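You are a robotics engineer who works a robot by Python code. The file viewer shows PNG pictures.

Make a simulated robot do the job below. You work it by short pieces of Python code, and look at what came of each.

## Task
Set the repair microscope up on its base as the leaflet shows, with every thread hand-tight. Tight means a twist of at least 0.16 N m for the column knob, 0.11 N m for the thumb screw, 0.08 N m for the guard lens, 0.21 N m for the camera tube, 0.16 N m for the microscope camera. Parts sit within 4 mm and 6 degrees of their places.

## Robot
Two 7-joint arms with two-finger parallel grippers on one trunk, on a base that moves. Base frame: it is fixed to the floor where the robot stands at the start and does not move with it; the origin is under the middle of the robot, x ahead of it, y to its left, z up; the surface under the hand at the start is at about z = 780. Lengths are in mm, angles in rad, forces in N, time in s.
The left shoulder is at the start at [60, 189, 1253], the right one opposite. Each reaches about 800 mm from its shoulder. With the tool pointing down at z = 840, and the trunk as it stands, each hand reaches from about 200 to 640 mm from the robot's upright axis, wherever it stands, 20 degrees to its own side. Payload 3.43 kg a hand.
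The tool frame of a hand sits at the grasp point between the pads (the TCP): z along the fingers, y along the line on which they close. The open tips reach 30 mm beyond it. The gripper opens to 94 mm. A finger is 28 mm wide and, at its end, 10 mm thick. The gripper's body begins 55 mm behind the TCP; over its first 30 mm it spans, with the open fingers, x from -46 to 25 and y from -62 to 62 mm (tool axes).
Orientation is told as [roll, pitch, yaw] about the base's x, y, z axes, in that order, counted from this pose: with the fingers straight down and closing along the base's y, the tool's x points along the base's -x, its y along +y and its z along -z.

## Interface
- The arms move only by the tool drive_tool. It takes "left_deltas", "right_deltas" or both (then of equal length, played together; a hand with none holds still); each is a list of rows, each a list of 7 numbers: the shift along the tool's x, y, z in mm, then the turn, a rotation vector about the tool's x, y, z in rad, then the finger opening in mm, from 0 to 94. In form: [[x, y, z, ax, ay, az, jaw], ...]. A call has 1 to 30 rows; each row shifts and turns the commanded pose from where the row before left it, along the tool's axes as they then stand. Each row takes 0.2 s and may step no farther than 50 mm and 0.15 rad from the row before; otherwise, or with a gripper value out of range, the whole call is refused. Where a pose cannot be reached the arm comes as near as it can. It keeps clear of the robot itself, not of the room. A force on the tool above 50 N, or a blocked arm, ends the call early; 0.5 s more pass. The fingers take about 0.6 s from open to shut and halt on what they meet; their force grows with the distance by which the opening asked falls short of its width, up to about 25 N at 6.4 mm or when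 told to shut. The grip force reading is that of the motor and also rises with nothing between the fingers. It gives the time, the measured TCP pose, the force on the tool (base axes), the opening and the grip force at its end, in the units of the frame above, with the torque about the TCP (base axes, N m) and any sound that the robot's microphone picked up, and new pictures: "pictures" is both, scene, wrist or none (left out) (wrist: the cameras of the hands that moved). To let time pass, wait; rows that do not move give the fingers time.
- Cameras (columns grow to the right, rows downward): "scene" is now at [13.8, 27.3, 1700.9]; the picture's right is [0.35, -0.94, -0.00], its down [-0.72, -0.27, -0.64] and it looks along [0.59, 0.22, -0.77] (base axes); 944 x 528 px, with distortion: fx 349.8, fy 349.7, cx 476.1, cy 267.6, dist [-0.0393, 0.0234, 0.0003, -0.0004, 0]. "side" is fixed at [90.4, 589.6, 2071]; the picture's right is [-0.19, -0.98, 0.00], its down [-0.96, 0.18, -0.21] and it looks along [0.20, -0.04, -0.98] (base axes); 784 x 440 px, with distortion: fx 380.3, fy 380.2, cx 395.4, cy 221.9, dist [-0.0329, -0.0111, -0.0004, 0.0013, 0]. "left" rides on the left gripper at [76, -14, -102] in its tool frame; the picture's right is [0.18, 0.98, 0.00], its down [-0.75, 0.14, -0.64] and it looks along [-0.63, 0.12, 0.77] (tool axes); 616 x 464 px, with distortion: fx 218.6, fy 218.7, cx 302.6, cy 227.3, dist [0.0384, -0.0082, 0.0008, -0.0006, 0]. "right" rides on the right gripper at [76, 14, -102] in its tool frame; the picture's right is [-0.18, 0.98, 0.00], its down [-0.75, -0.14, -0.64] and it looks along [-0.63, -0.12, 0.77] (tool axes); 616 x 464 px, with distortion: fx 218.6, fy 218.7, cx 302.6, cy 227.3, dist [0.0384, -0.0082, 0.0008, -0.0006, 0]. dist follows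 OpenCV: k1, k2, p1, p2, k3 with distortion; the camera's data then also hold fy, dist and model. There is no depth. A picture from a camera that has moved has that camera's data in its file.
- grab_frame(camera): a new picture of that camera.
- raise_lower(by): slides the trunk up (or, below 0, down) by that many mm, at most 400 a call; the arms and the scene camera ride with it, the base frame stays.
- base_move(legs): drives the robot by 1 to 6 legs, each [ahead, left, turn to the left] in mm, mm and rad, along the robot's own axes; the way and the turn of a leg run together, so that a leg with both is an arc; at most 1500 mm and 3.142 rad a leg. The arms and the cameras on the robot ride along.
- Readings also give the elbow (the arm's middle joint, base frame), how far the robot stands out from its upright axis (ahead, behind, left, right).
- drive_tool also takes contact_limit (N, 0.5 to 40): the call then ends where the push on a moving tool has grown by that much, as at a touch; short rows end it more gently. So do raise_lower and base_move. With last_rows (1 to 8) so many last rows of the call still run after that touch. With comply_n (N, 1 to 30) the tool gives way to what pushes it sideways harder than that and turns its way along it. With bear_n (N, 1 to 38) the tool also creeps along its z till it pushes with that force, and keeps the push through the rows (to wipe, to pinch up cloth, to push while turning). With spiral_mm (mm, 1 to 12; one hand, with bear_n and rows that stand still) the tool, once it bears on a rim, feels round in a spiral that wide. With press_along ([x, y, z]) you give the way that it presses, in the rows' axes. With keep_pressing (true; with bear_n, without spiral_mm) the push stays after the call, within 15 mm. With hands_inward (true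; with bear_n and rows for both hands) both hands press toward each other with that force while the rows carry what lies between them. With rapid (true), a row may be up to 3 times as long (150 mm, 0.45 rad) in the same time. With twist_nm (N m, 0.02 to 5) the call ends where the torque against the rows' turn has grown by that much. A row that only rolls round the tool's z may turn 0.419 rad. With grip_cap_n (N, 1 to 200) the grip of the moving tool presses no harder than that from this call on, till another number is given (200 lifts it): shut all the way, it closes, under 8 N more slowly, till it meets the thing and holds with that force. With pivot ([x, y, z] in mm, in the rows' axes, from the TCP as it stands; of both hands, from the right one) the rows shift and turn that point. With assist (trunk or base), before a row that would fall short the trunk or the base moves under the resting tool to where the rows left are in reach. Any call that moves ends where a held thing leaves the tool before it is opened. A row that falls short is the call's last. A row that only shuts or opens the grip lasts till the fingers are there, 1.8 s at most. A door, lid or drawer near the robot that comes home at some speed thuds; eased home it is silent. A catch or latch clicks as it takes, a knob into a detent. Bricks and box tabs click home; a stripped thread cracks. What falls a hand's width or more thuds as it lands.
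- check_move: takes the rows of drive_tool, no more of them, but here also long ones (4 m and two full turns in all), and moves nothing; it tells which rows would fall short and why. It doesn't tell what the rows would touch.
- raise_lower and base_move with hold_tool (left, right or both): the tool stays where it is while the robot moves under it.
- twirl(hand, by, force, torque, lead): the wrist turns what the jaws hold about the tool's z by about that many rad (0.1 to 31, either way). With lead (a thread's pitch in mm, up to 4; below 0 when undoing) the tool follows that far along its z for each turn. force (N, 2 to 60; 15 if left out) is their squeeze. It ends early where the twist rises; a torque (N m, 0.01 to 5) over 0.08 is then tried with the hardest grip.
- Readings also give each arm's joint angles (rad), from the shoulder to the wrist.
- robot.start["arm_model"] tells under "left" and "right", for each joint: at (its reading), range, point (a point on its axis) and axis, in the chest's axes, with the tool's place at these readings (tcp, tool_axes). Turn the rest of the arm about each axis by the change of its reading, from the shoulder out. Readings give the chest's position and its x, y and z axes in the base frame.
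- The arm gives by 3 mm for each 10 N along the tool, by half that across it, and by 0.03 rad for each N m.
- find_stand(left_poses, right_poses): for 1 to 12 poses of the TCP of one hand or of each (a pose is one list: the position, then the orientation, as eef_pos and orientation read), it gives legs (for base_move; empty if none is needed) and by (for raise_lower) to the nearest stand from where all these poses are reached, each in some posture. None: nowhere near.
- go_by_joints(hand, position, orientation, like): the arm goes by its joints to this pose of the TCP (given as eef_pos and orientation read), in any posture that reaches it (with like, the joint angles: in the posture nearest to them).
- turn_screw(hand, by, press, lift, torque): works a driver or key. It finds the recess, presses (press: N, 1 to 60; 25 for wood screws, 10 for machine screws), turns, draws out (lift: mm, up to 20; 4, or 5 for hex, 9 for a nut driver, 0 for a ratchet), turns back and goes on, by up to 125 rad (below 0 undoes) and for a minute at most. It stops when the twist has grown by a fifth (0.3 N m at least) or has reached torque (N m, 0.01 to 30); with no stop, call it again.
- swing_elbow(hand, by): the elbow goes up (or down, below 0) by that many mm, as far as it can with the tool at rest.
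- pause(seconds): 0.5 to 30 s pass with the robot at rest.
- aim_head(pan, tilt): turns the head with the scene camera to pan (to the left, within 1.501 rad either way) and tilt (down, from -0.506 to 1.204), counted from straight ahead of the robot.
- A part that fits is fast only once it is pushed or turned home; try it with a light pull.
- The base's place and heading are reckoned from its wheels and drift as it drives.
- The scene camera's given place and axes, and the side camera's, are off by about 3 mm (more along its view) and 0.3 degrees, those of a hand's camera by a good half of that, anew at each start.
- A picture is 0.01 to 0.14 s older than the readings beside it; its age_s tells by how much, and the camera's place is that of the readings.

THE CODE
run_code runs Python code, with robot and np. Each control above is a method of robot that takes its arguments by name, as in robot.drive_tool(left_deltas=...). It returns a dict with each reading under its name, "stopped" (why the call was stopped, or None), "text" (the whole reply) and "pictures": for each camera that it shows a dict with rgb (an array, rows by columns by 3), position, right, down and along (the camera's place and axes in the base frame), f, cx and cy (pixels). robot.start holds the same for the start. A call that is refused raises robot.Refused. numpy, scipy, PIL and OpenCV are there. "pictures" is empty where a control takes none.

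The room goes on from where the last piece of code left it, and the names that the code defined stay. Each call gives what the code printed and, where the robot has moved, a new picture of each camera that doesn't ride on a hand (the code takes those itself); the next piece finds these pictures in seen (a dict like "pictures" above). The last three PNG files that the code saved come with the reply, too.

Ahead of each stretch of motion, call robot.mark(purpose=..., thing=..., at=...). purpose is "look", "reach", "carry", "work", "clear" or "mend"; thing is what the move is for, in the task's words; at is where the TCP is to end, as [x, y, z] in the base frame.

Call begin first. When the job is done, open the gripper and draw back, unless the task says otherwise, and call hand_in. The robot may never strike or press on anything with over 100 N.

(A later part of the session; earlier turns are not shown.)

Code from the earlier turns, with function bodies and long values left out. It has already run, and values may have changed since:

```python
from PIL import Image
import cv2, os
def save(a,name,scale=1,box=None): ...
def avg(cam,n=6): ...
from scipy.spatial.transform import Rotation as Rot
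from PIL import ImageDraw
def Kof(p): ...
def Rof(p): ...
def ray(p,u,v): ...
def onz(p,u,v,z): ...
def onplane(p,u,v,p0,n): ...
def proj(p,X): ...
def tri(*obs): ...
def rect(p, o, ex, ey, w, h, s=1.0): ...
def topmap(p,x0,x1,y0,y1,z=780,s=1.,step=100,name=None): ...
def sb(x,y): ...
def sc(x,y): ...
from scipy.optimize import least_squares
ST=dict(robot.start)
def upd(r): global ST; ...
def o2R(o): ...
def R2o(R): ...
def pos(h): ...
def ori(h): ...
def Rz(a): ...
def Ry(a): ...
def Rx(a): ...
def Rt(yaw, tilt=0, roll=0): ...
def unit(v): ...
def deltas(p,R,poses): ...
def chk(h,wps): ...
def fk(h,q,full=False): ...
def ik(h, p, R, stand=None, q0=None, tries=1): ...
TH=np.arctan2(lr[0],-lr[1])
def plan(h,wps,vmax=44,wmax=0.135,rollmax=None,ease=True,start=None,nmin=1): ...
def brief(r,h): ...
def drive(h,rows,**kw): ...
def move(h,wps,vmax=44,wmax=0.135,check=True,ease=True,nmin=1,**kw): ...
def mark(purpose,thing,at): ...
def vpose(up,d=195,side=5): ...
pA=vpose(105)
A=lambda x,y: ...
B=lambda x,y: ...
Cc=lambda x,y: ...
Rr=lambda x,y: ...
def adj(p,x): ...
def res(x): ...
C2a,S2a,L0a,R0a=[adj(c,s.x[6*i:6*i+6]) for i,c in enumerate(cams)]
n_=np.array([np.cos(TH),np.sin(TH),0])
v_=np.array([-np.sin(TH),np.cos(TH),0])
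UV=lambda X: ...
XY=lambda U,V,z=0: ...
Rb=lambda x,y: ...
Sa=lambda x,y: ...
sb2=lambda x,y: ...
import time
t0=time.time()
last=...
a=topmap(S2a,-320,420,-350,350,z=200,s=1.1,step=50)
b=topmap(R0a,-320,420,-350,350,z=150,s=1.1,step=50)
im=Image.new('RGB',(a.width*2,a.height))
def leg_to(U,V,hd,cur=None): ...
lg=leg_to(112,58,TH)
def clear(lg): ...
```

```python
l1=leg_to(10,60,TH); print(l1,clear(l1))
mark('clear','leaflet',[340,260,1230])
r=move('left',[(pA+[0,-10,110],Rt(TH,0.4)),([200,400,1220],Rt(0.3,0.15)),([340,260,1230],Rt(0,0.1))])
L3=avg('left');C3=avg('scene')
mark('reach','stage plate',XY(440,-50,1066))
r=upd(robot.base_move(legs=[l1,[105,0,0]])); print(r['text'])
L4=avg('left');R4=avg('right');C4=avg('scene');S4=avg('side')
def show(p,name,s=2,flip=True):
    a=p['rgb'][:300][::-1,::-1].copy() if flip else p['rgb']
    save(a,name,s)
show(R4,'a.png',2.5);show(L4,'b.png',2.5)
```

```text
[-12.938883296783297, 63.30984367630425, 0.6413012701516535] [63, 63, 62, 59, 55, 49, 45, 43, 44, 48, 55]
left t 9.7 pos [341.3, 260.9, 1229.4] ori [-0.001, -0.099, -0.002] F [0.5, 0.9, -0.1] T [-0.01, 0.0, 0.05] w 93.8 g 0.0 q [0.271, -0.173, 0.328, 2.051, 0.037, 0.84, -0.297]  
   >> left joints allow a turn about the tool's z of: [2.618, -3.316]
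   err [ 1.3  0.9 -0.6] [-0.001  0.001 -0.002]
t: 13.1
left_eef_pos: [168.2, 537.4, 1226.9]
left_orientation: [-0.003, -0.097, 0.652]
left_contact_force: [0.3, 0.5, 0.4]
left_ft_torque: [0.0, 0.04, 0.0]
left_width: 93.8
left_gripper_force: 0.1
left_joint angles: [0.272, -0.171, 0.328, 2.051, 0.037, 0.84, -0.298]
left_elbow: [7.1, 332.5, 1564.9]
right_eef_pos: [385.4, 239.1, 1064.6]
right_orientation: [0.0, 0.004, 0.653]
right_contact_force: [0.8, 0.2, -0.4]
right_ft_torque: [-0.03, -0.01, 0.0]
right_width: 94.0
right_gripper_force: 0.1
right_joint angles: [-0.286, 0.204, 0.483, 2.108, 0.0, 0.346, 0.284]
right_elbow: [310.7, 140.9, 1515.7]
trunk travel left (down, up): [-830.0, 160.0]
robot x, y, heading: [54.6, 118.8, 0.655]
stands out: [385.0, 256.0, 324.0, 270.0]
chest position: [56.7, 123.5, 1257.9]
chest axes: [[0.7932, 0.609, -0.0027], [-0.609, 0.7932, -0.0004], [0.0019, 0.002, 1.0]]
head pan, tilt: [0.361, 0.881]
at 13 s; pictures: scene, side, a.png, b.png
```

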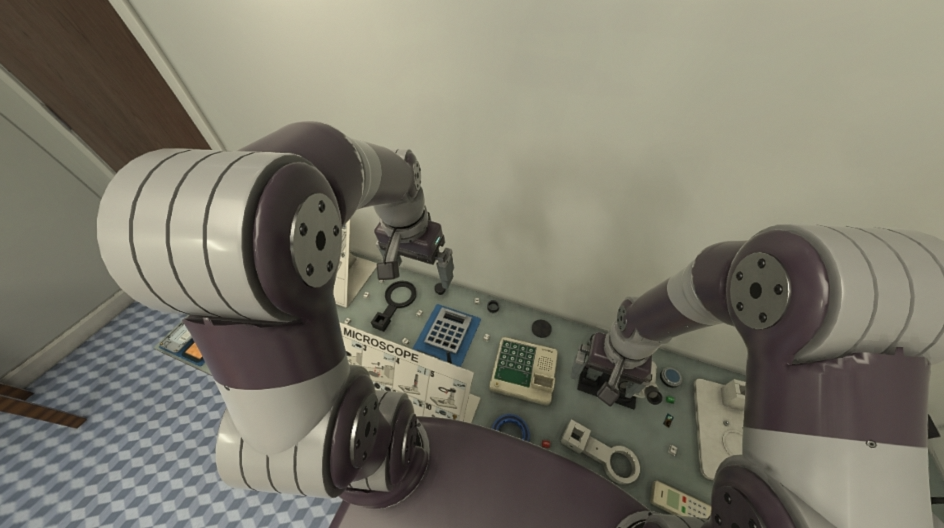

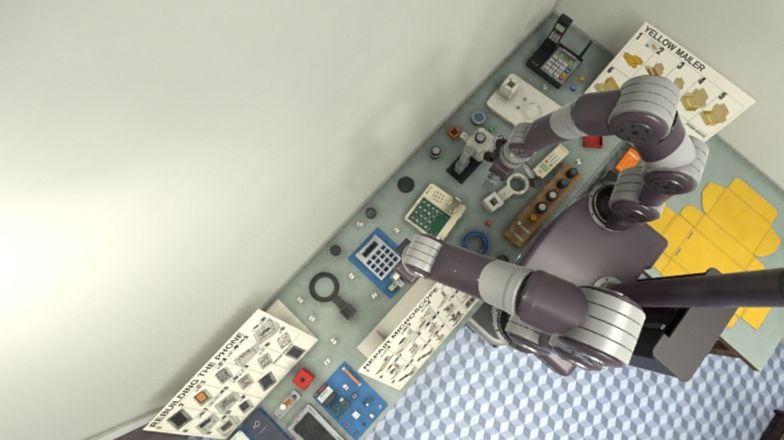

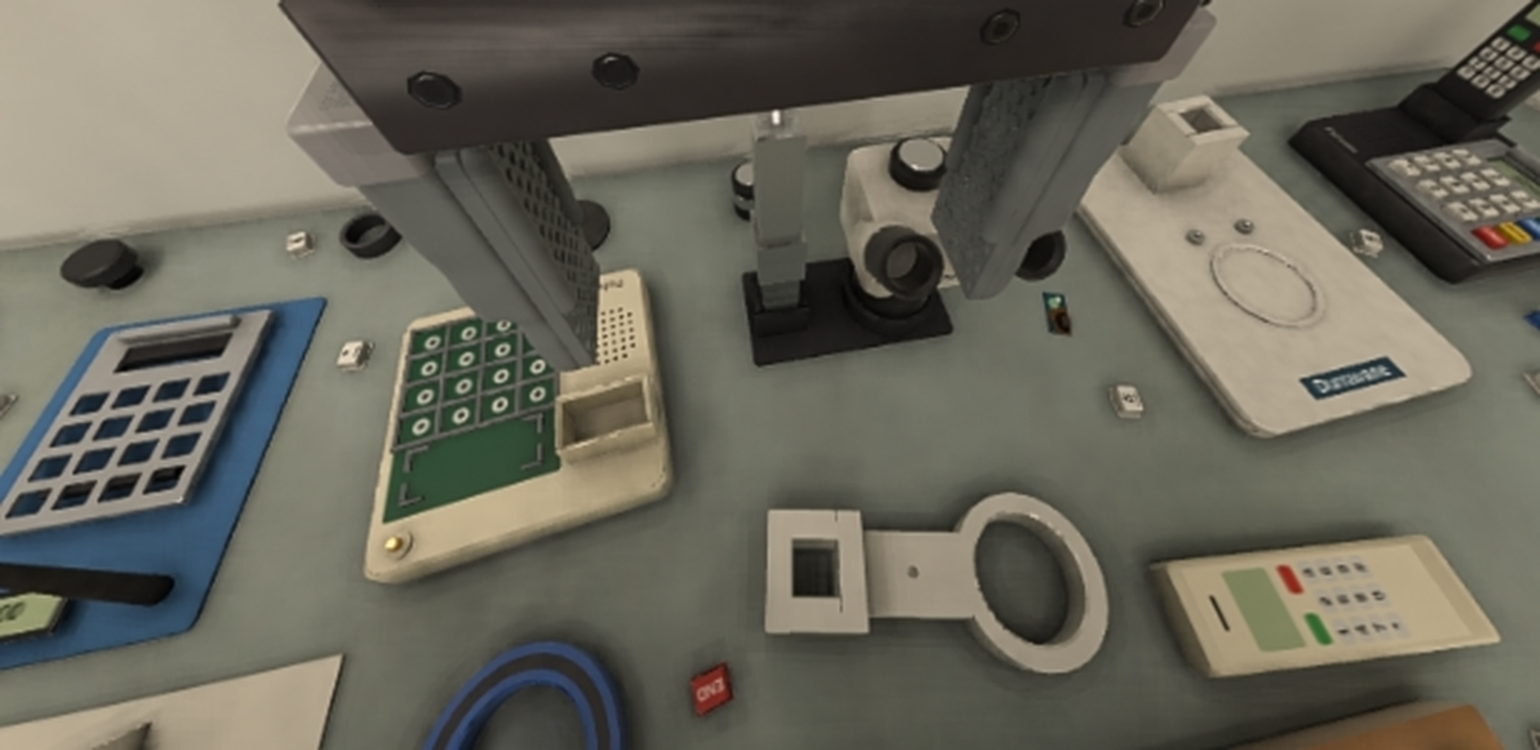

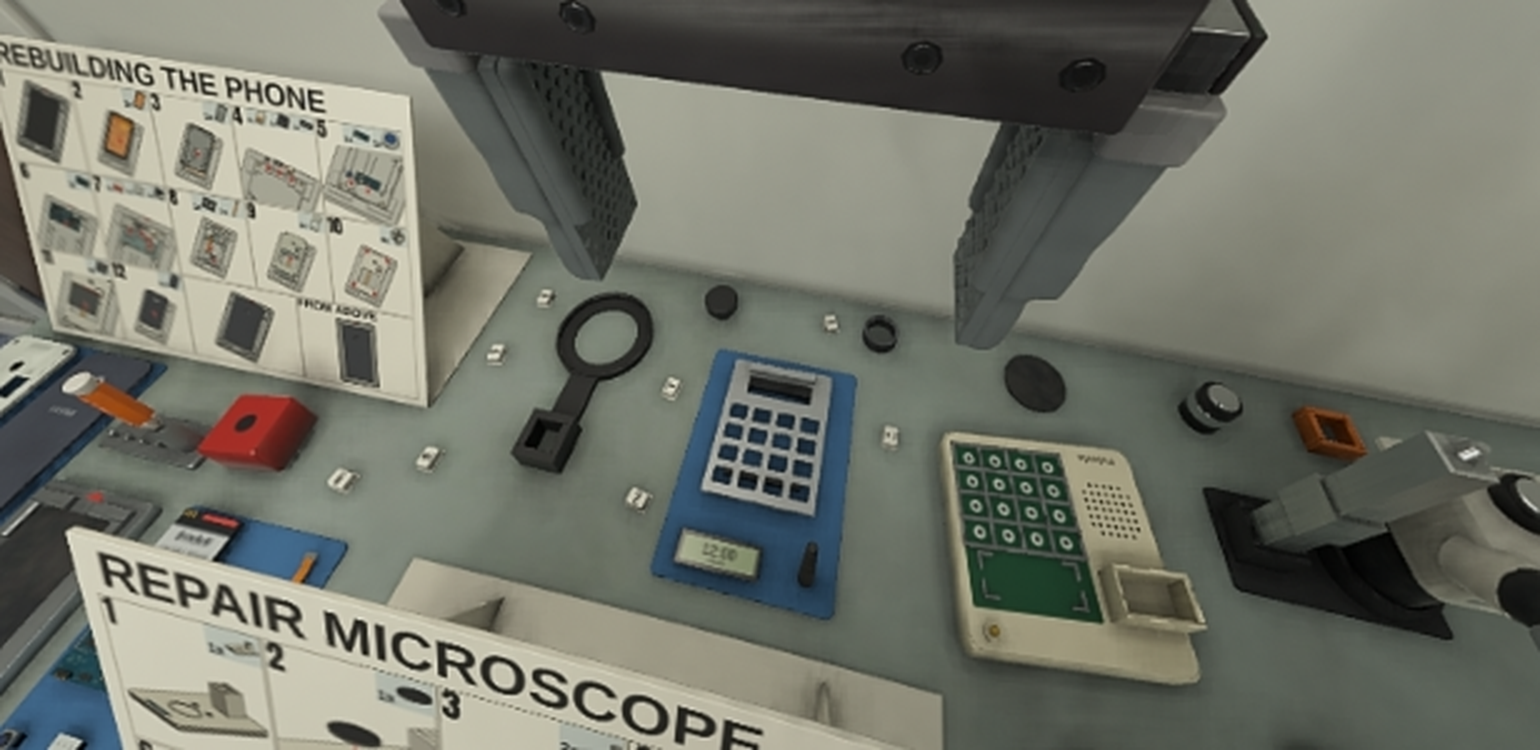

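```python
DB={}
def shot(h,name,n=5):
    p=avg(h,n)
    if h in('left','right'): p['tp']=pos(h);p['tR']=ori(h);p['jaw']=ST[h+'_width']
    p['cam']=h;p['name']=name;DB[name]=p; return p
R4['tp']=pos('right');R4['tR']=ori('right');R4['cam']='right';R4['name']='R4';DB['R4']=R4
L4['tp']=pos('left');L4['tR']=ori('left');L4['cam']='left';L4['name']='L4';DB['L4']=L4
def mount(p): return p['tR'].T@(p['position']-p['tp']), Rof(p)@p['tR']
print(mount(R4),mount(L4))
mark('reach','stage plate',XY(675,97,809))
r=move('right',[(XY(510,60,1055),Rt(TH)),(XY(630,97,985),Rt(TH),80)])
R5=shot('right','R5'); print(mount(R5))
r=upd(robot.raise_lower(by=-70)); brief(r,'right')
R6=shot('right','R6'); print(mount(R6))
show(R5,'a.png',2.5);show(R6,'b.png',2.5)
```

```text
(array([  77.096,   14.469, -102.392]), array([[-0.183,  0.983,  0.001],
       [-0.755, -0.14 , -0.641],
       [-0.63 , -0.118,  0.768]])) (array([  77.997,  -13.786, -103.5  ]), array([[ 0.187,  0.982, -0.002],
       [-0.754,  0.142, -0.642],
       [-0.63 ,  0.121,  0.767]]))
right t 15.7 pos [448.9, 451.5, 987.4] ori [0.003, -0.004, 0.637] F [-0.3, -0.5, 0.1] T [0.0, 0.02, -0.01] w 80.7 g 0.1 q [-0.436, 0.967, 0.239, 1.208, 0.0, 0.723, 0.454]  
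   >> right joints allow a turn about the tool's z of: [2.443, -3.316]
   err [ 0.737 -1.776  2.4  ] [ 0.005 -0.001 -0.001]
(array([  78.541,   14.316, -103.073]), array([[-0.184,  0.983,  0.001],
       [-0.754, -0.14 , -0.642],
       [-0.631, -0.119,  0.767]]))
right t 17.1 pos [447.8, 449.7, 918.1] ori [0.003, -0.004, 0.637] F [-0.4, 0.3, -0.1] T [0.0, 0.05, -0.03] w 80.7 g 0.1 q [-0.435, 0.97, 0.232, 1.213, 0.0, 0.723, 0.454]  
(array([  75.895,   16.212, -102.656]), array([[-0.184,  0.983,  0.003],
       [-0.755, -0.14 , -0.641],
       [-0.63 , -0.121,  0.768]]))
at 17 s; pictures: scene, side, a.png, b.png
```

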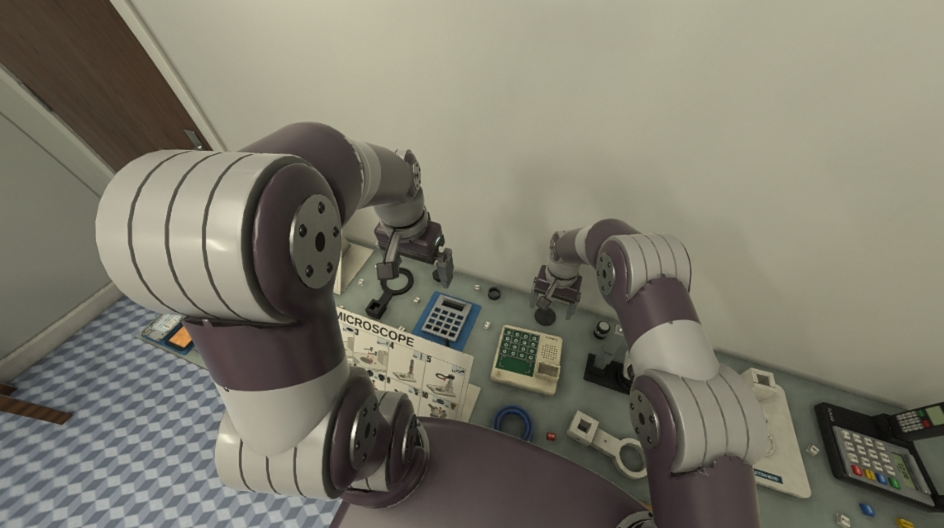

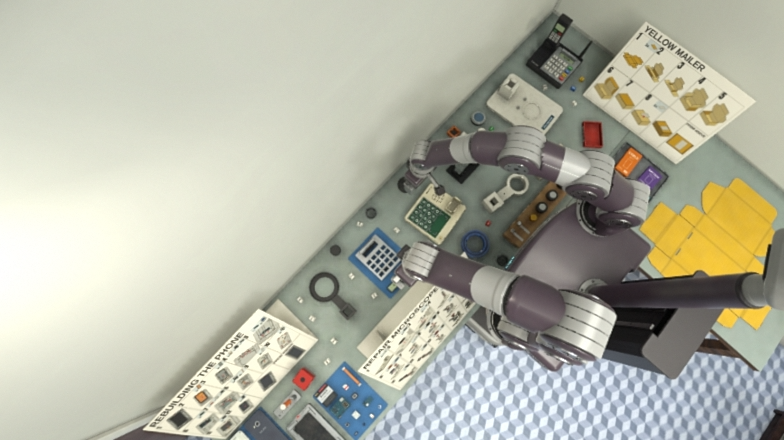

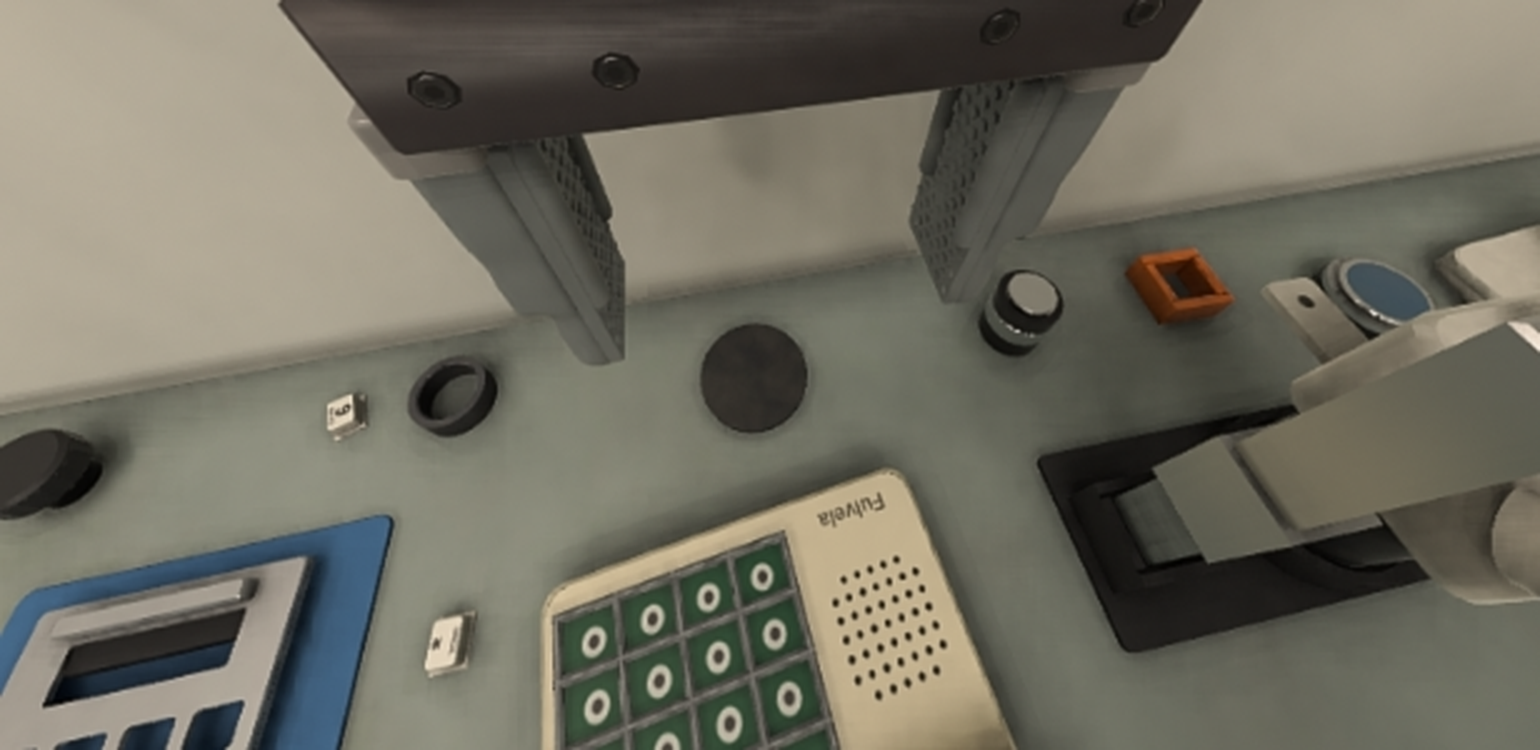

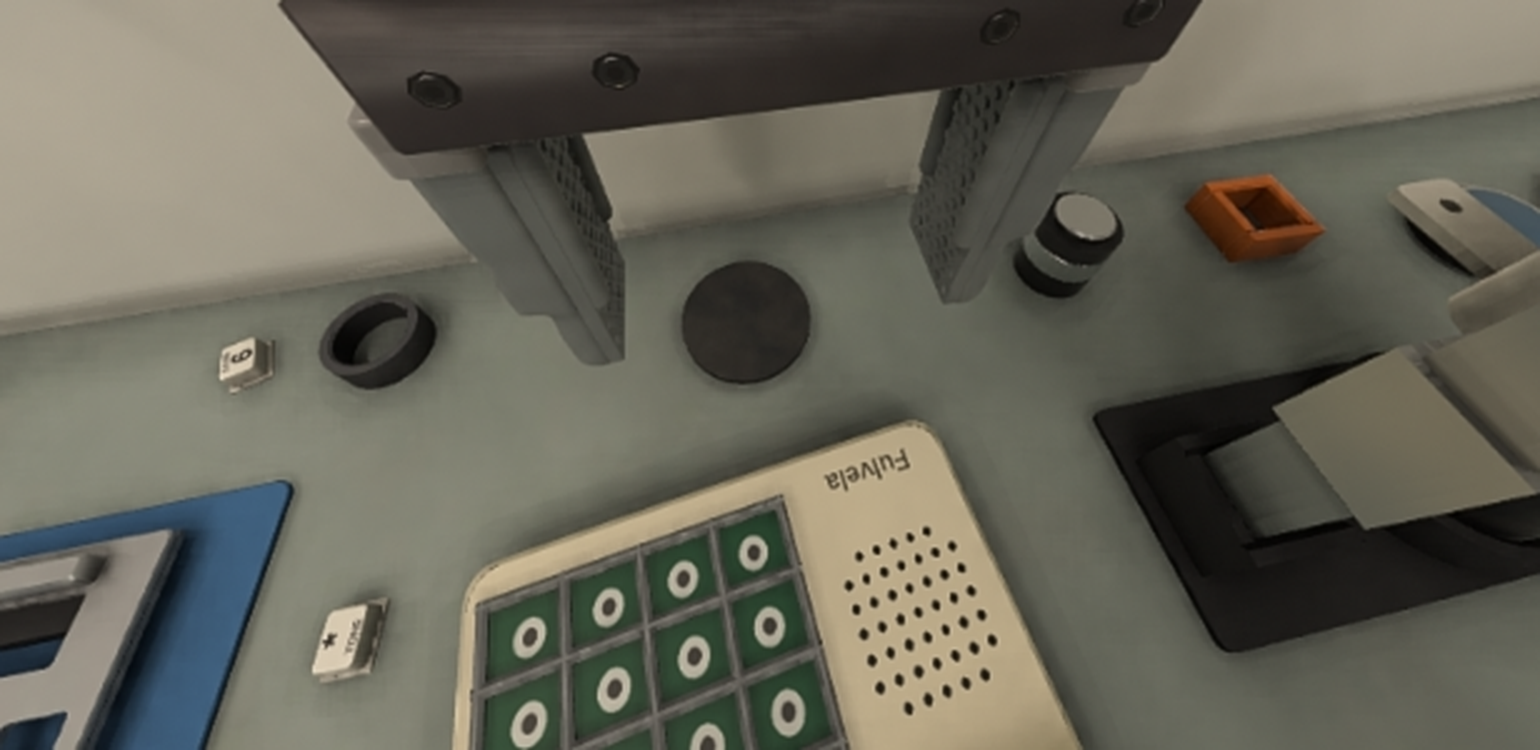

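```python
for i in range(3):
    g=robot.grab_frame(camera='right'); p=g['pictures']['right']; print(p['position'],p['along'],p['right'],p['age_s'])
print(g['text'],g['taken'])
print(seen['scene']['position'],ST['chest position'],ST['robot x, y, heading'],ST['chest axes'])
a,A_=fk('right',ST['right_joint angles']); Cx=np.array(ST['chest axes']).T
print(Cx@a+ST['chest position'],pos('right'))
print([m for m in dir(robot) if not m.startswith('_')])
```

```text
[ 377.   417.1 1020.5] [ 0.579  0.281 -0.765] [-0.436  0.9    0.001] 0.035
[ 377.   417.1 1020.5] [ 0.579  0.281 -0.765] [-0.436  0.9    0.001] 0.035
[ 377.   417.1 1020.5] [ 0.579  0.281 -0.765] [-0.436  0.9    0.001] 0.035
taken 
[  47.8  151.5 1637. ] [54.3, 122.3, 1189.8] [54.4, 118.7, 0.655] [[0.7931, 0.609, -0.0013], [-0.609, 0.7931, -0.0008], [0.0005, 0.0014, 1.0]]
[446.173 449.131 920.658] [447.8 449.7 918.1]
['Refused', 'start']
at 17 s; pictures: none, as the robot has not moved
```

```python
def zoom(p,box,s,name=None,curves=None,pts=None,gain=1.0,gamma=1.0,flip=None,grid=10):
    # box=(u0,v0,u1,v1) in raw pixels; shown turned by 180 deg for hand cameras, with raw pixel ticks
    if flip is None: flip=p['rgb'].shape[1]==616
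    u0,v0,u1,v1=[int(round(b)) for b in box]
    us=u0-.5+(np.arange(int((u1-u0)*s))+.5)/s; vs=v0-.5+(np.arange(int((v1-v0)*s))+.5)/s
    if flip: us=us[::-1]; vs=vs[::-1]
    U_,V_=np.meshgrid(us.astype(np.float32),vs.astype(np.float32))
    a=cv2.remap(p['rgb'],U_,V_,cv2.INTER_CUBIC).astype(float)
    a=np.clip(255*(a*gain/255)**gamma,0,255).astype(np.uint8)
    im=Image.fromarray(a); d=ImageDraw.Draw(im,'RGBA')
    def T(uv):
        x=(uv[0]-(u0-.5))*s; y=(uv[1]-(v0-.5))*s
        return (im.width-x-.5,im.height-y-.5) if flip else (x-.5,y-.5)
    if grid:
        for u in range(-(-u0//grid)*grid,u1,grid): x=T((u,0))[0]; d.line([(x,0),(x,6)],fill='yellow'); d.text((x+2,6),str(u),fill='yellow')
        for v in range(-(-v0//grid)*grid,v1,grid): y=T((0,v))[1]; d.line([(0,y),(6,y)],fill='yellow'); d.text((8,y-5),str(v),fill='yellow')
    cols=[(255,0,0,200),(0,255,0,200),(0,220,255,200),(255,0,255,200),(255,160,0,200)]
    for i,c in enumerate(curves or []):
        col=cols[i%5]
        if isinstance(c,tuple): c,k=c; col=cols[k%5]
        uv=proj(p,np.array(c)); d.line([T(q) for q in uv],fill=col)
    for q in (pts if pts is not None else []):
        x,y=T(proj(p,np.array(q)) if len(q)==3 else q); d.ellipse([x-1.5,y-1.5,x+1.5,y+1.5],fill=(255,255,0,255))
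    im.info['inv']=lambda x,y:(p,(u0-.5+((im.width-x) if flip else x)/s),(v0-.5+((im.height-y) if flip else y)/s))
    if name: Image.fromarray(np.array(im)).save(name)
    return im
def side_by(ims,name):
    im=Image.new('RGB',(sum(i.width for i in ims),max(i.height for i in ims))); x=0
    for i in ims: im.paste(i,(x,0)); x+=i.width
    im.save(name)
def toolcam(p,m=None):
    q=dict(p); q['position']=np.array([76,14 if p['cam']=='right' else -14,-102.]) if m is None else m[0]
    Rm=(Rof(p)@p['tR']) if m is None else m[1]
    q['right'],q['down'],q['along']=Rm; return q
def fing(j): return [np.array([[14,s*j/2,0],[14,s*j/2,30],[-14,s*j/2,30],[-14,s*j/2,0]]) for s in (1,-1)]+[np.array([[14,s*j/2,30],[14,s*(j/2+10),30]]) for s in (1,-1)]
za=zoom(toolcam(R6),(350,145,420,245),10,curves=fing(80.7),gain=1.6); zb=zoom(toolcam(R6),(195,170,265,270),10,curves=fing(80.7),gain=1.6)
side_by([za,zb],'a.png')
```

```text
at 17 s; pictures: a.png
```

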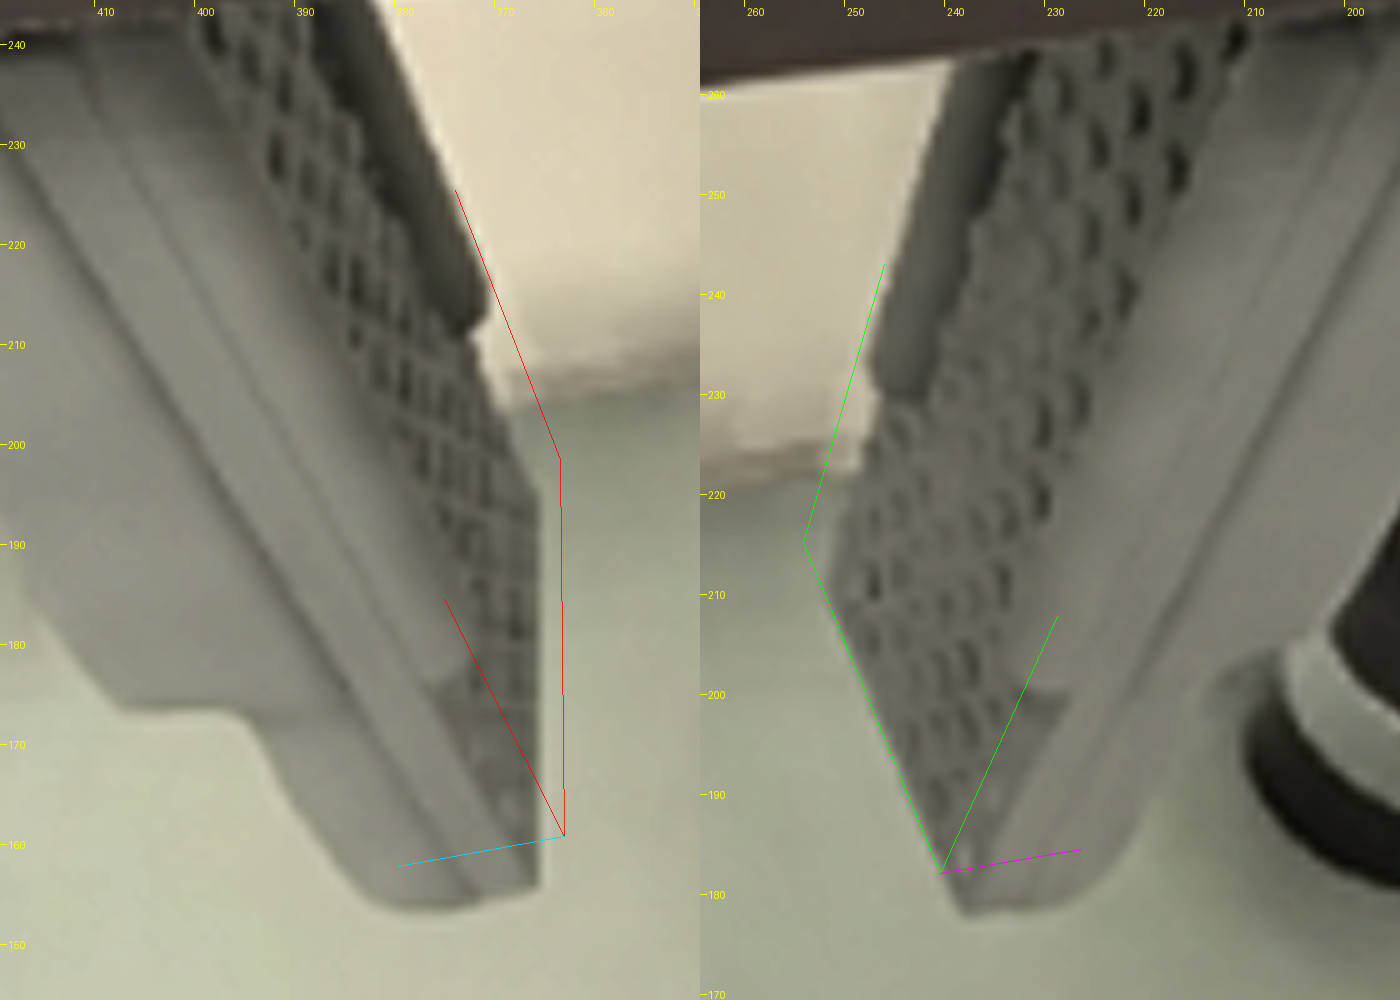

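```python
def edge_pts(p,a,b,n=12,w=2.5,trim=0.15,pol=0):
    g=cv2.GaussianBlur(p['rgb'].astype(np.float32),(0,0),0.6)
    a=np.array(a,float);b=np.array(b,float); d=unit(b-a); nr=np.array([-d[1],d[0]]); out=[]
    ts=np.arange(-w,w+.01,0.1)
    for t in np.linspace(trim,1-trim,n):
        c=a+(b-a)*t; P_=(c[None]+ts[:,None]*nr[None]).astype(np.float32)
        f=lambda o:cv2.remap(g,(P_[:,0]+o*nr[0]).astype(np.float32)[None],(P_[:,1]+o*nr[1]).astype(np.float32)[None],cv2.INTER_CUBIC)[0]
        gr=np.linalg.norm(f(.5)-f(-.5),axis=1); k=np.argmax(gr); m=gr>0.7*gr[k]
        out.append(c+nr*np.sum(ts[m]*gr[m])/np.sum(gr[m]))
    return np.array(out)
za=zoom(toolcam(R4),(355,140,425,240),10,curves=fing(94),gain=1.6); zb=zoom(toolcam(R4),(190,170,260,270),10,curves=fing(94),gain=1.6)
side_by([za,zb],'a.png')
Rn=np.mean([Rof(p)@p['tR'] for p in (R4,R5,R6)],0); u,s_,vt=np.linalg.svd(Rn); Rn=u@vt; print(Rn)
obs=[((365.5,155.8),[14,40.35,30]),((365.3,194.8),[-14,40.35,30]),((238.0,177.8),[14,-40.35,30]),((251.7,212),[-14,-40.35,30])]
def f(x):
    c=toolcam(R6,(x[:3],Rn)); return np.concatenate([proj(c,np.array(X)*[x[3]/14,1,1])-uv for uv,X in obs])
s=least_squares(f,[76,14,-102,14]); print(s.x,s.fun)
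```

```text
[[-0.184  0.983  0.002]
 [-0.754 -0.14  -0.641]
 [-0.63  -0.119  0.767]]
[ 71.281  13.033 -98.748  13.72 ] [-0.124 -0.18   0.066 -0.24  -0.19   0.287  0.291  0.152]
at 17 s; pictures: a.png
```

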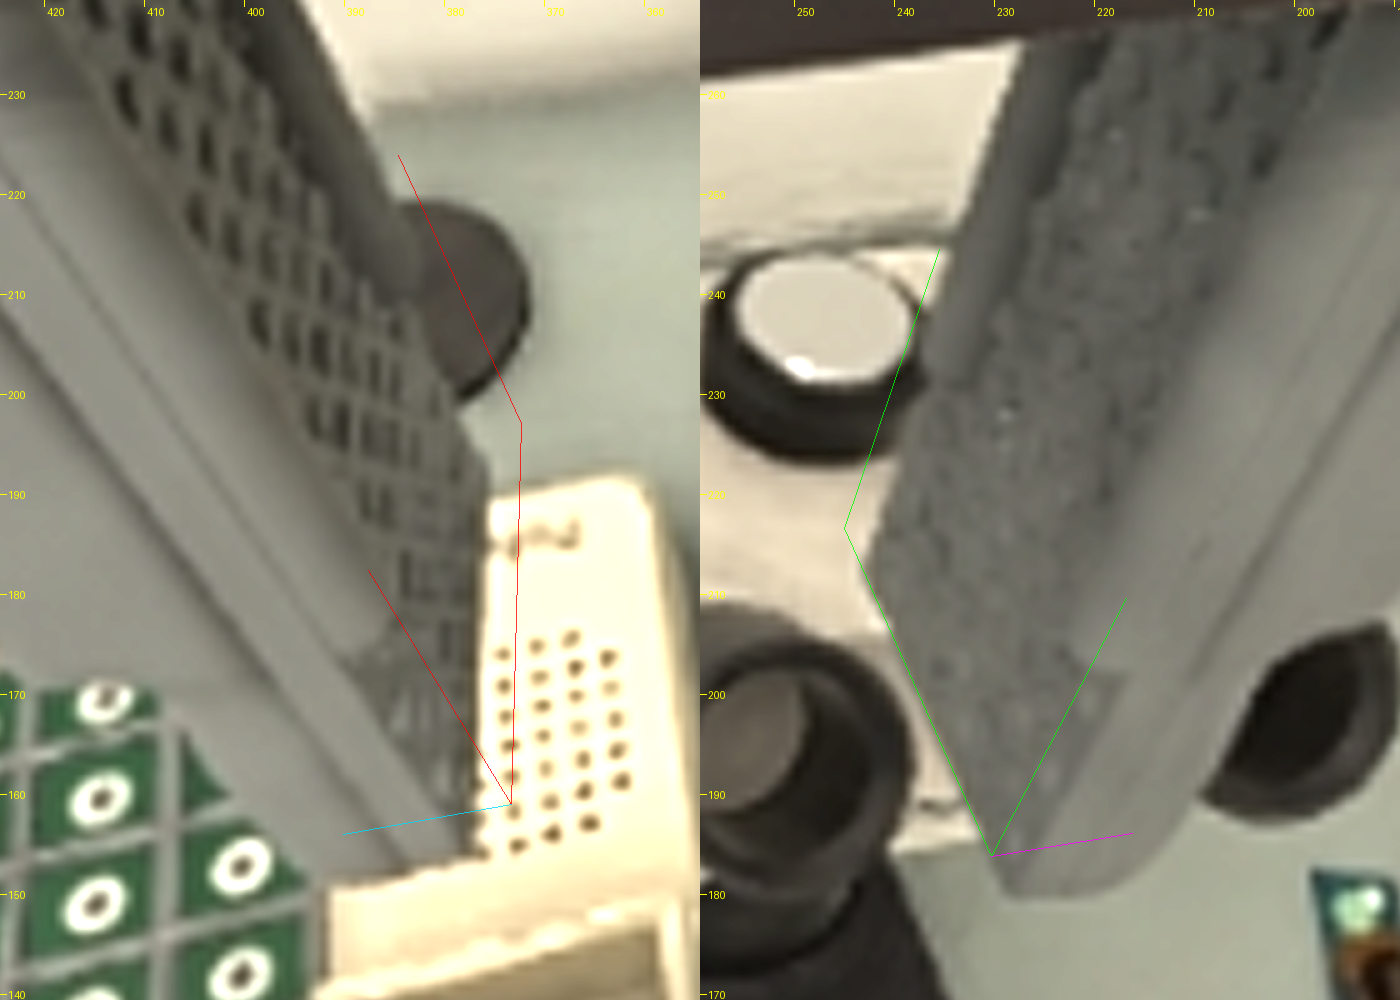

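```python
import scipy.sparse as sp, scipy.sparse.linalg as spl
def orth(M): u,s,vt=np.linalg.svd(M); return u@vt
RN={'right':Rn,'left':orth(mount(L4)[1])}
MREP={'right':np.array([77.,14.6,-102.5]),'left':np.array([76.7,-14.3,-102.8])}   # mount as reported
MT={'right':(np.array([71.3,13.0,-98.7]),Rn.copy()),'left':(np.array([76.,-14,-102.]),RN['left'].copy())}
MPRI={'right':(np.array([71.8,13.1,-99.2]),1.0),'left':(np.array([76.,-14,-102.]),2.5)}
STAND=1; DRIFT={1:np.zeros(3)}
def meas(p):
    h=p['cam']; R2=Rof(p).T@RN[h]; R=orth(p['tR']+R2); t=0.5*(p['tp']+p['position']-R@MREP[h]); return t,R
def d_apply(d,t,R):  # odometry -> map, turning about PIV
    Q=Rz(d[2]); return Q@(t-PIV)+PIV+[d[0],d[1],0],Q@R
PIV=XY(550,-300)
def setpose(p,t,R):
    p['T']=(t,R); m=MT[p['cam']]; c={k:p[k] for k in('rgb','f','fy','cx','cy','dist','cam','name')}
    c['position']=t+R@m[0]; c['right'],c['down'],c['along']=m[1]@R.T; p['c']=c
def reg(p):
    p['stand']=p.get('stand',STAND); p['M']=meas(p); setpose(p,*d_apply(DRIFT[p['stand']],*p['M']))
def gmask(p):
    m=np.zeros((464,616),np.uint8); m[3:262,3:613]=255; c=toolcam(p,MT[p['cam']]); j=p.get('jaw',94)
    def hull(P_): cv2.fillConvexPoly(m,cv2.convexHull(proj(c,np.array(P_,float)).astype(np.int32)),0)
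    for s in (1,-1): hull([[x,s*(j/2+y),z] for x in(-17,17) for y,z in((-2,33),(12,33),(22,0),(24,-55),(-2,-55))])
    hull([[x,y,z] for x in(-46,27) for y in(-66,66) for z in(-52,-60)])
    if j<75 and p.get('held',True): hull([[x,s*j/2,z] for x in(-30,30) for s in(1,-1) for z in(-20,45)])
    return m
sift=cv2.SIFT_create(nfeatures=2500,contrastThreshold=0.02)
def feats(p):
    c=p['c']; o=c['position']; hgt=max(o[2]-790,120); s=330/hgt; half=min(1.9*hgt,560)
    n=int(2*half*s); xs=(np.arange(n)+.5)/s-half
    X=np.stack(np.broadcast_arrays(o[0]-xs[:,None],o[1]-xs[None,:],np.full((n,n),o[2]-hgt)),-1)
    uv=proj(c,X).astype(np.float32); front=((X-o)@c['along'])>0.45*np.linalg.norm(X-o,axis=-1)
    g=cv2.cvtColor(p['rgb'],cv2.COLOR_RGB2GRAY); im=cv2.remap(g,uv[...,0],uv[...,1],cv2.INTER_CUBIC)
    mk=cv2.erode((cv2.remap(gmask(p),uv[...,0],uv[...,1],cv2.INTER_NEAREST)*front).astype(np.uint8),np.ones((7,7),np.uint8))
    kp=sift.detect(im,mk); seen_=set(); k2=[]
    for k in kp:
        key=(round(k.pt[0],1),round(k.pt[1],1))
        if key not in seen_ and k.size<22: seen_.add(key); k.angle=0; k2.append(k)
    if not k2: p['uv']=np.zeros((0,2));p['de']=np.zeros((0,128),np.float32);return
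    k2,de=sift.compute(im,k2); q=np.array([k.pt for k in k2])-0.25
    Xk=np.stack([o[0]-((q[:,1]+.5)/s-half),o[1]-((q[:,0]+.5)/s-half),np.full(len(q),o[2]-hgt)],-1)
    p['uv']=proj(c,Xk); p['de']=np.sqrt(de/de.sum(1,keepdims=True)); p['ks']=np.array([k.size/s/hgt for k in k2])
def rays(c,uv):
    n=cv2.undistortPointsIter(uv.reshape(-1,1,2).astype(float),Kof(c),np.array(c['dist'],float),None,None,(3,50,1e-9))[:,0]
    d=np.c_[n,np.ones(len(n))]@Rof(c); return d/np.linalg.norm(d,axis=1,keepdims=True)
MATCH={}
def match(a,b,gate=3.0):
    if len(a['uv'])<2 or len(b['uv'])<2: return []
    da,db=rays(a['c'],a['uv']),rays(b['c'],b['uv']); oa,ob=a['c']['position'],b['c']['position']
    ok=np.zeros((len(da),len(db)),bool)
    for z in np.arange(776,min(oa[2],ob[2],1000)-60,3.):
        Xa=oa+da*((z-oa[2])/da[:,2])[:,None]; Xb=ob+db*((z-ob[2])/db[:,2])[:,None]
        ok|=(np.abs(Xa[:,None,0]-Xb[None,:,0])<gate+1)&(np.abs(Xa[:,None,1]-Xb[None,:,1])<gate+1)
    D=np.sqrt(np.maximum(2-2*a['de']@b['de'].T,0)); D[~ok]=9; out=[]
    for i in range(len(da)):
        j=np.argmin(D[i]); srt=np.partition(D[i],1)[:2]
        if srt[0]<0.36 and srt[0]<0.8*srt[1] and np.argmin(D[:,j])==i: out.append((i,j))
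    return out
for nm in ('R4','R5','R6','L4'): reg(DB[nm]); feats(DB[nm]); print(nm,len(DB[nm]['uv']))
def link(nm,others=None,gate=3.0,k=7):
    a=DB[nm]
    if others is None:
        foot=lambda p:np.r_[onz(p['c'],302,130,790)[:2],p['c']['position'][2]]
        others=sorted([o for o in DB if o!=nm and 'uv' in DB[o]],key=lambda o:np.linalg.norm(foot(DB[o])-foot(a)))[:k]
    for o in others:
        if (o,nm) in MATCH: continue
        MATCH[(nm,o)]=match(a,DB[o],gate)
    print(nm,{o:len(MATCH.get((nm,o),MATCH.get((o,nm)))) for o in others})
for nm in ('R5','R6','L4'): link(nm)
```

```text
R4 925
R5 594
R6 537
L4 897
R5 {'R6': 133, 'R4': 20, 'L4': 46}
R6 {'R5': 133, 'R4': 14, 'L4': 31}
L4 {'R5': 46, 'R6': 31, 'R4': 66}
at 17 s; pictures: none, as the robot has not moved
```

```python
def tracks():
    par={}
    def fd(x):
        while par.setdefault(x,x)!=x: par[x]=par[par[x]]; x=par[x]
        return x
    for (a,b),m in MATCH.items():
        for i,j in m: par[fd((a,i))]=fd((b,j))
    T={}
    for x in list(par): T.setdefault(fd(x),[]).append(x)
    out=[]
    for t in T.values():
        ns=[n for n,i in t]; t=[(n,i) for n,i in t if ns.count(n)==1]
        if len(t)>=2: out.append(t)
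    return out
def skew(v): 
    z=np.zeros(len(v)); return np.stack([np.stack([z,-v[:,2],v[:,1]],-1),np.stack([v[:,2],z,-v[:,0]],-1),np.stack([-v[:,1],v[:,0],z],-1)],1)
def BA(it=8,verbose=True):
    global LM
    names=[n for n in DB if 'uv' in DB[n]]; idx={n:i for i,n in enumerate(names)}; N=len(names)
    for n in names:
        p=DB[n]
        if 'nn' not in p: p['nn']=cv2.undistortPointsIter(p['uv'].reshape(-1,1,2).astype(float),Kof(p),np.array(p['dist'],float),None,None,(3,50,1e-9))[:,0] if len(p['uv']) else np.zeros((0,2))
    T=tracks(); oc=np.array([idx[n] for t in T for n,i in t]); ol=np.array([k for k,t in enumerate(T) for _ in t]); on=np.array([DB[n]['nn'][i] for t in T for n,i in t]); M=len(T)
    hs=['right','left']; hi=np.array([hs.index(DB[n]['cam']) for n in names]); sts=[s for s in DRIFT if s!=1]
    t=np.array([DB[n]['T'][0] for n in names]); R=np.array([DB[n]['T'][1] for n in names])
    mt=np.array([MT[h][0] for h in hs]); mR=np.array([MT[h][1] for h in hs])
    o=t+np.einsum('nij,nj->ni',R,mt[hi]); d=np.einsum('nij,nkj,nk->ni',R[oc],mR[hi[oc]],np.c_[on,np.ones(len(on))]); d/=np.linalg.norm(d,axis=1,keepdims=True)
    Pm=np.eye(3)-d[:,:,None]*d[:,None,:]; A_=np.zeros((M,3,3)); b_=np.zeros((M,3)); np.add.at(A_,ol,Pm); np.add.at(b_,ol,np.einsum('nij,nj->ni',Pm,o[oc]))
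    A_[:,2,2]+=1e-3; b_[:,2]+=0.795; X=np.linalg.solve(A_,b_[...,None])[...,0]
    nP=6*N+12+3*len(sts)
    for k in range(it):
        Xt=np.einsum('nji,nj->ni',R[oc],X[ol]-t[oc]); Xm=Xt-mt[hi[oc]]; Mr=mR[hi[oc]]; c=np.einsum('nij,nj->ni',Mr,Xm)
        c[:,2]=np.maximum(c[:,2],20); r=(c[:,:2]/c[:,2:]-on)*218.6; e=np.linalg.norm(r,axis=1)
        cs=[2,1,.6,.4][min(k,3)]; w=1/0.3/np.sqrt(1+(e/cs)**2)/(1+(e/(4*cs))**2)
        Jc=np.zeros((len(c),2,3)); Jc[:,0,0]=Jc[:,1,1]=1/c[:,2]; Jc[:,:,2]=-c[:,:2]/c[:,2:]**2; Jc*=218.6*w[:,None,None]
        JM=Jc@Mr; JX=JM@np.transpose(R[oc],(0,2,1))
        blocks=[(-JX,6*oc),(JM@skew(Xt),6*oc+3),(-JM,6*N+6*hi[oc]),(JM@skew(Xm),6*N+6*hi[oc]+3),(JX,nP+3*ol)]
        rows=np.concatenate([np.broadcast_to((2*np.arange(len(c)))[:,None,None]+np.arange(2)[None,:,None],(len(c),2,3)).ravel() for _ in blocks])
        cols=np.concatenate([np.broadcast_to(cc[:,None,None]+np.arange(3)[None,None,:],(len(c),2,3)).ravel() for _,cc in blocks])
        J=sp.csr_matrix((np.concatenate([b.ravel() for b,_ in blocks]),(rows,cols)),shape=(2*len(c),nP+3*M))
        H=(J.T@J).tocsr(); g=J.T@(r*w[:,None]).ravel()
        Hp=H[:nP,:nP].toarray(); gp=g[:nP].copy(); pr=[]
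        def prior(Jp,rp):
            nonlocal Hp,gp
            Hp+=Jp.T@Jp; gp+=Jp.T@rp
        for i,n in enumerate(names):
            p=DB[n]; tm,Rm=d_apply(DRIFT[p['stand']],*p['M']); sp_,sr=p.get('sig',(0.7,0.0015))
            rp=np.r_[(t[i]-tm)/sp_,Rot.from_matrix(Rm.T@R[i]).as_rotvec()/sr]; pr.append(np.r_[t[i]-tm,1000*sr*rp[3:]])
            cc=list(range(6*i,6*i+6)); Jp=np.diag([1/sp_]*3+[1/sr]*3)
            if p['stand']!=1:
                q=6*N+12+3*sts.index(p['stand']); cc+=[q,q+1,q+2]; E=np.zeros((6,3)); E[0,0]=E[1,1]=-1/sp_
                E[:3,2]=-np.cross([0,0,1],tm-PIV)/sp_; E[3:,2]=-R[i].T[:,2]/sr; Jp=np.c_[Jp,E]
            Hp[np.ix_(cc,cc)]+=Jp.T@Jp; gp[cc]+=Jp.T@rp
        for a,h in enumerate(hs):
            q=6*N+6*a; s1=MPRI[h][1]; rp=np.r_[(mt[a]-MPRI[h][0])/s1**2,Rot.from_matrix(RN[h]@mR[a].T).as_rotvec()/.004**2]
            Hp[range(q,q+6),range(q,q+6)]+=[1/s1**2]*3+[1/.004**2]*3; gp[q:q+6]+=rp
        for a,s_ in enumerate(sts):
            q=6*N+12+3*a; Hp[range(q,q+3),range(q,q+3)]+=[1e-3,1e-3,1e3]
        Hl=np.zeros((M,3,3)); np.add.at(Hl,ol,np.transpose(JX,(0,2,1))@JX); Hl+=np.eye(3)*1e-4; Hl[:,2,2]+=1/60**2
        gl=g[nP:].reshape(M,3).copy(); gl[:,2]+=(X[:,2]-795)/60**2
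        Hi=sp.bsr_matrix((np.linalg.inv(Hl),np.arange(M),np.arange(M+1)),shape=(3*M,3*M)); Wm=H[:nP,nP:]
        WH=Wm@Hi; dp=-np.linalg.solve(Hp-(WH@Wm.T).toarray(),gp-WH@gl.ravel()); dl=-(Hi@(gl.ravel()+Wm.T@dp)).reshape(M,3)
        X+=np.clip(dl,-30,30); dq=dp[:6*N].reshape(N,6); t+=dq[:,:3]; R=R@Rot.from_rotvec(dq[:,3:]).as_matrix()
        for a in range(2): q=6*N+6*a; mt[a]+=dp[q:q+3]; mR[a]=Rot.from_rotvec(-mR[a]@dp[q+3:q+6]).as_matrix()@mR[a]
        for a,s_ in enumerate(sts): DRIFT[s_]=DRIFT[s_]+dp[6*N+12+3*a:6*N+15+3*a]
    for a,h in enumerate(hs): MT[h]=(mt[a].copy(),orth(mR[a]))
    for i,n in enumerate(names): setpose(DB[n],t[i].copy(),orth(R[i]))
    LM=X
    if verbose:
        print('BA',N,'pics',M,'pts med px %.2f'%np.median(e),'mount',mt[0],1000*Rot.from_matrix(RN['right']@mR[0].T).as_rotvec(),'drift',{s:DRIFT[s] for s in sts[-1:]})
        for i in range(max(0,N-(3 if verbose is True else verbose)),N): print('  ',names[i],'inl',int(np.sum((oc==i)&(e<.7))),'true-read',np.round(pr[i],1))
BA(verbose=4)
def circ(c,r,ax=(0,0,1),a0=0,a1=2*np.pi,n=60):
    ax=unit(ax); e1=unit(np.cross(v_,ax)) if abs(np.dot(ax,v_))<.9 else unit(n_-ax*np.dot(ax,n_)); e2=np.cross(ax,e1); a=np.linspace(a0,a1,n)[:,None]
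    return np.array(c)+r*(np.cos(a)*e1+np.sin(a)*e2)
def efit(model,x0,cams,w=(3,2,1.2),fix=None,sig=None,minc=2.0,ret=False):
    # model(x,cam)-> list of curves (n x 3) or (curve,polarity); fits to picture edges
    x=np.array(x0,float); free=[i for i in range(len(x)) if not(fix and i in fix)]
    G=[cv2.GaussianBlur(c['rgb'].astype(np.float32),(0,0),0.5) for c in cams]
    for ww in w:
        data=[]; ts=np.arange(-ww,ww+.01,0.1)
        for c,g in zip(cams,G):
            for cv in model(x,c):
                pol=0
                if isinstance(cv,tuple): cv,pol=cv
                uv=proj(c,cv); tg=np.gradient(uv,axis=0); tg/=np.linalg.norm(tg,axis=1,keepdims=True)+1e-9; nr=np.c_[-tg[:,1],tg[:,0]]
                smp=lambda o:cv2.remap(g,(uv[:,0,None]+(ts+o)*nr[:,0,None]).astype(np.float32),(uv[:,1,None]+(ts+o)*nr[:,1,None]).astype(np.float32),cv2.INTER_CUBIC)
                df=smp(.5)-smp(-.5); gr=np.linalg.norm(df,axis=2)/1.73
                if pol: gr=np.maximum(pol*df.mean(2),0)
                k=gr.argmax(1); pk=gr.max(1); wt=np.maximum(gr-.75*pk[:,None],0)*(np.abs(ts[None]-ts[k][:,None])<.9); off=(wt*ts).sum(1)/(wt.sum(1)+1e-9)
                good=(pk>minc)&(k>0)&(k<len(ts)-1)&(uv[:,0]>2)&(uv[:,1]>2)&(uv[:,0]<g.shape[1]-3)
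                data.append((uv+nr*off[:,None],nr,good*np.minimum(pk/8,1)**.5))
        def f(y):
            z=x.copy(); z[free]=y; r=[]; i=0
            for c in cams:
                for cv in model(z,c):
                    if isinstance(cv,tuple): cv=cv[0]
                    e,nr,gd=data[i]; i+=1; r.append(np.sum((proj(c,cv)-e)*nr,1)*gd)
            if sig is not None: r.append(((z-np.array(x0))/np.array(sig))[free]*.3)
            return np.concatenate(r)
        s=least_squares(f,x[free],loss='cauchy',f_scale=0.25*max(1,ww/1.5),x_scale='jac'); x[free]=s.x
    rr=s.fun[s.fun!=0]; print('   fit',x,'n',len(rr),'med %.2f'%np.median(np.abs(rr)))
    return x
def around(c,X,half): 
    uv=proj(c,X); return (uv[0]-half,uv[1]-half,uv[0]+half,uv[1]+half)
def view(cams,X,mm,curves=None,name='a.png',size=500,**kw):
    ims=[]
    for c in cams:
        hf=max(8,int(mm*c['f']/np.dot(np.array(X)-c['position'],c['along']))); cu=curves(c) if callable(curves) else curves
        if cu: cu=[(q[0] if isinstance(q,tuple) else q) for q in cu]
        ims.append(zoom(c,around(c,X,hf),size/(2*hf),curves=cu,**kw))
    side_by(ims,name); return ims
cs=[DB[n]['c'] for n in('R5','R6','L4')]
m=lambda x,c:[circ(XY(*x[:3]),x[3])]
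xp=efit(m,[675,97,781,30],cs,w=(6,3,1.5))
view(cs,XY(*xp[:3]),45,lambda c:m(xp,c),gain=1.5)
b=[(cs[0],615-(1000/2.5-.5),299-(243/2.5-.5)),(cs[0],615-(300/2.5-.5),299-(362/2.5-.5)),(cs[1],615-(780/2.5-.5),299-(212/2.5-.5)),(cs[1],615-(300/2.5-.5),299-(290/2.5-.5))]
for q in b: print('wall',UV(onz(*q,779)))
```

```text
BA 4 pics 239 pts med px 0.10 mount [ 71.686  12.904 -99.07 ] [-5.848  0.064 -0.717] drift {}
   R4 inl 91 true-read [ 0.2 -0.1 -0.1  0.6 -0.1  0. ]
   L4 inl 110 true-read [-0.1  0.  -0.   0.4 -0.2  0. ]
   R5 inl 134 true-read [-0.3  0.1 -0.1 -0.7  1.1  0.2]
   R6 inl 137 true-read [ 0.2 -0.1  0.2 -0.3 -0.6 -0.1]
   fit [674.743 102.663 779.765  30.526] n 180 med 0.17
wall [732.662 -72.417]
wall [731.929 353.452]
wall [733.705  75.736]
wall [730.629 310.556]
at 17 s; pictures: a.png
```

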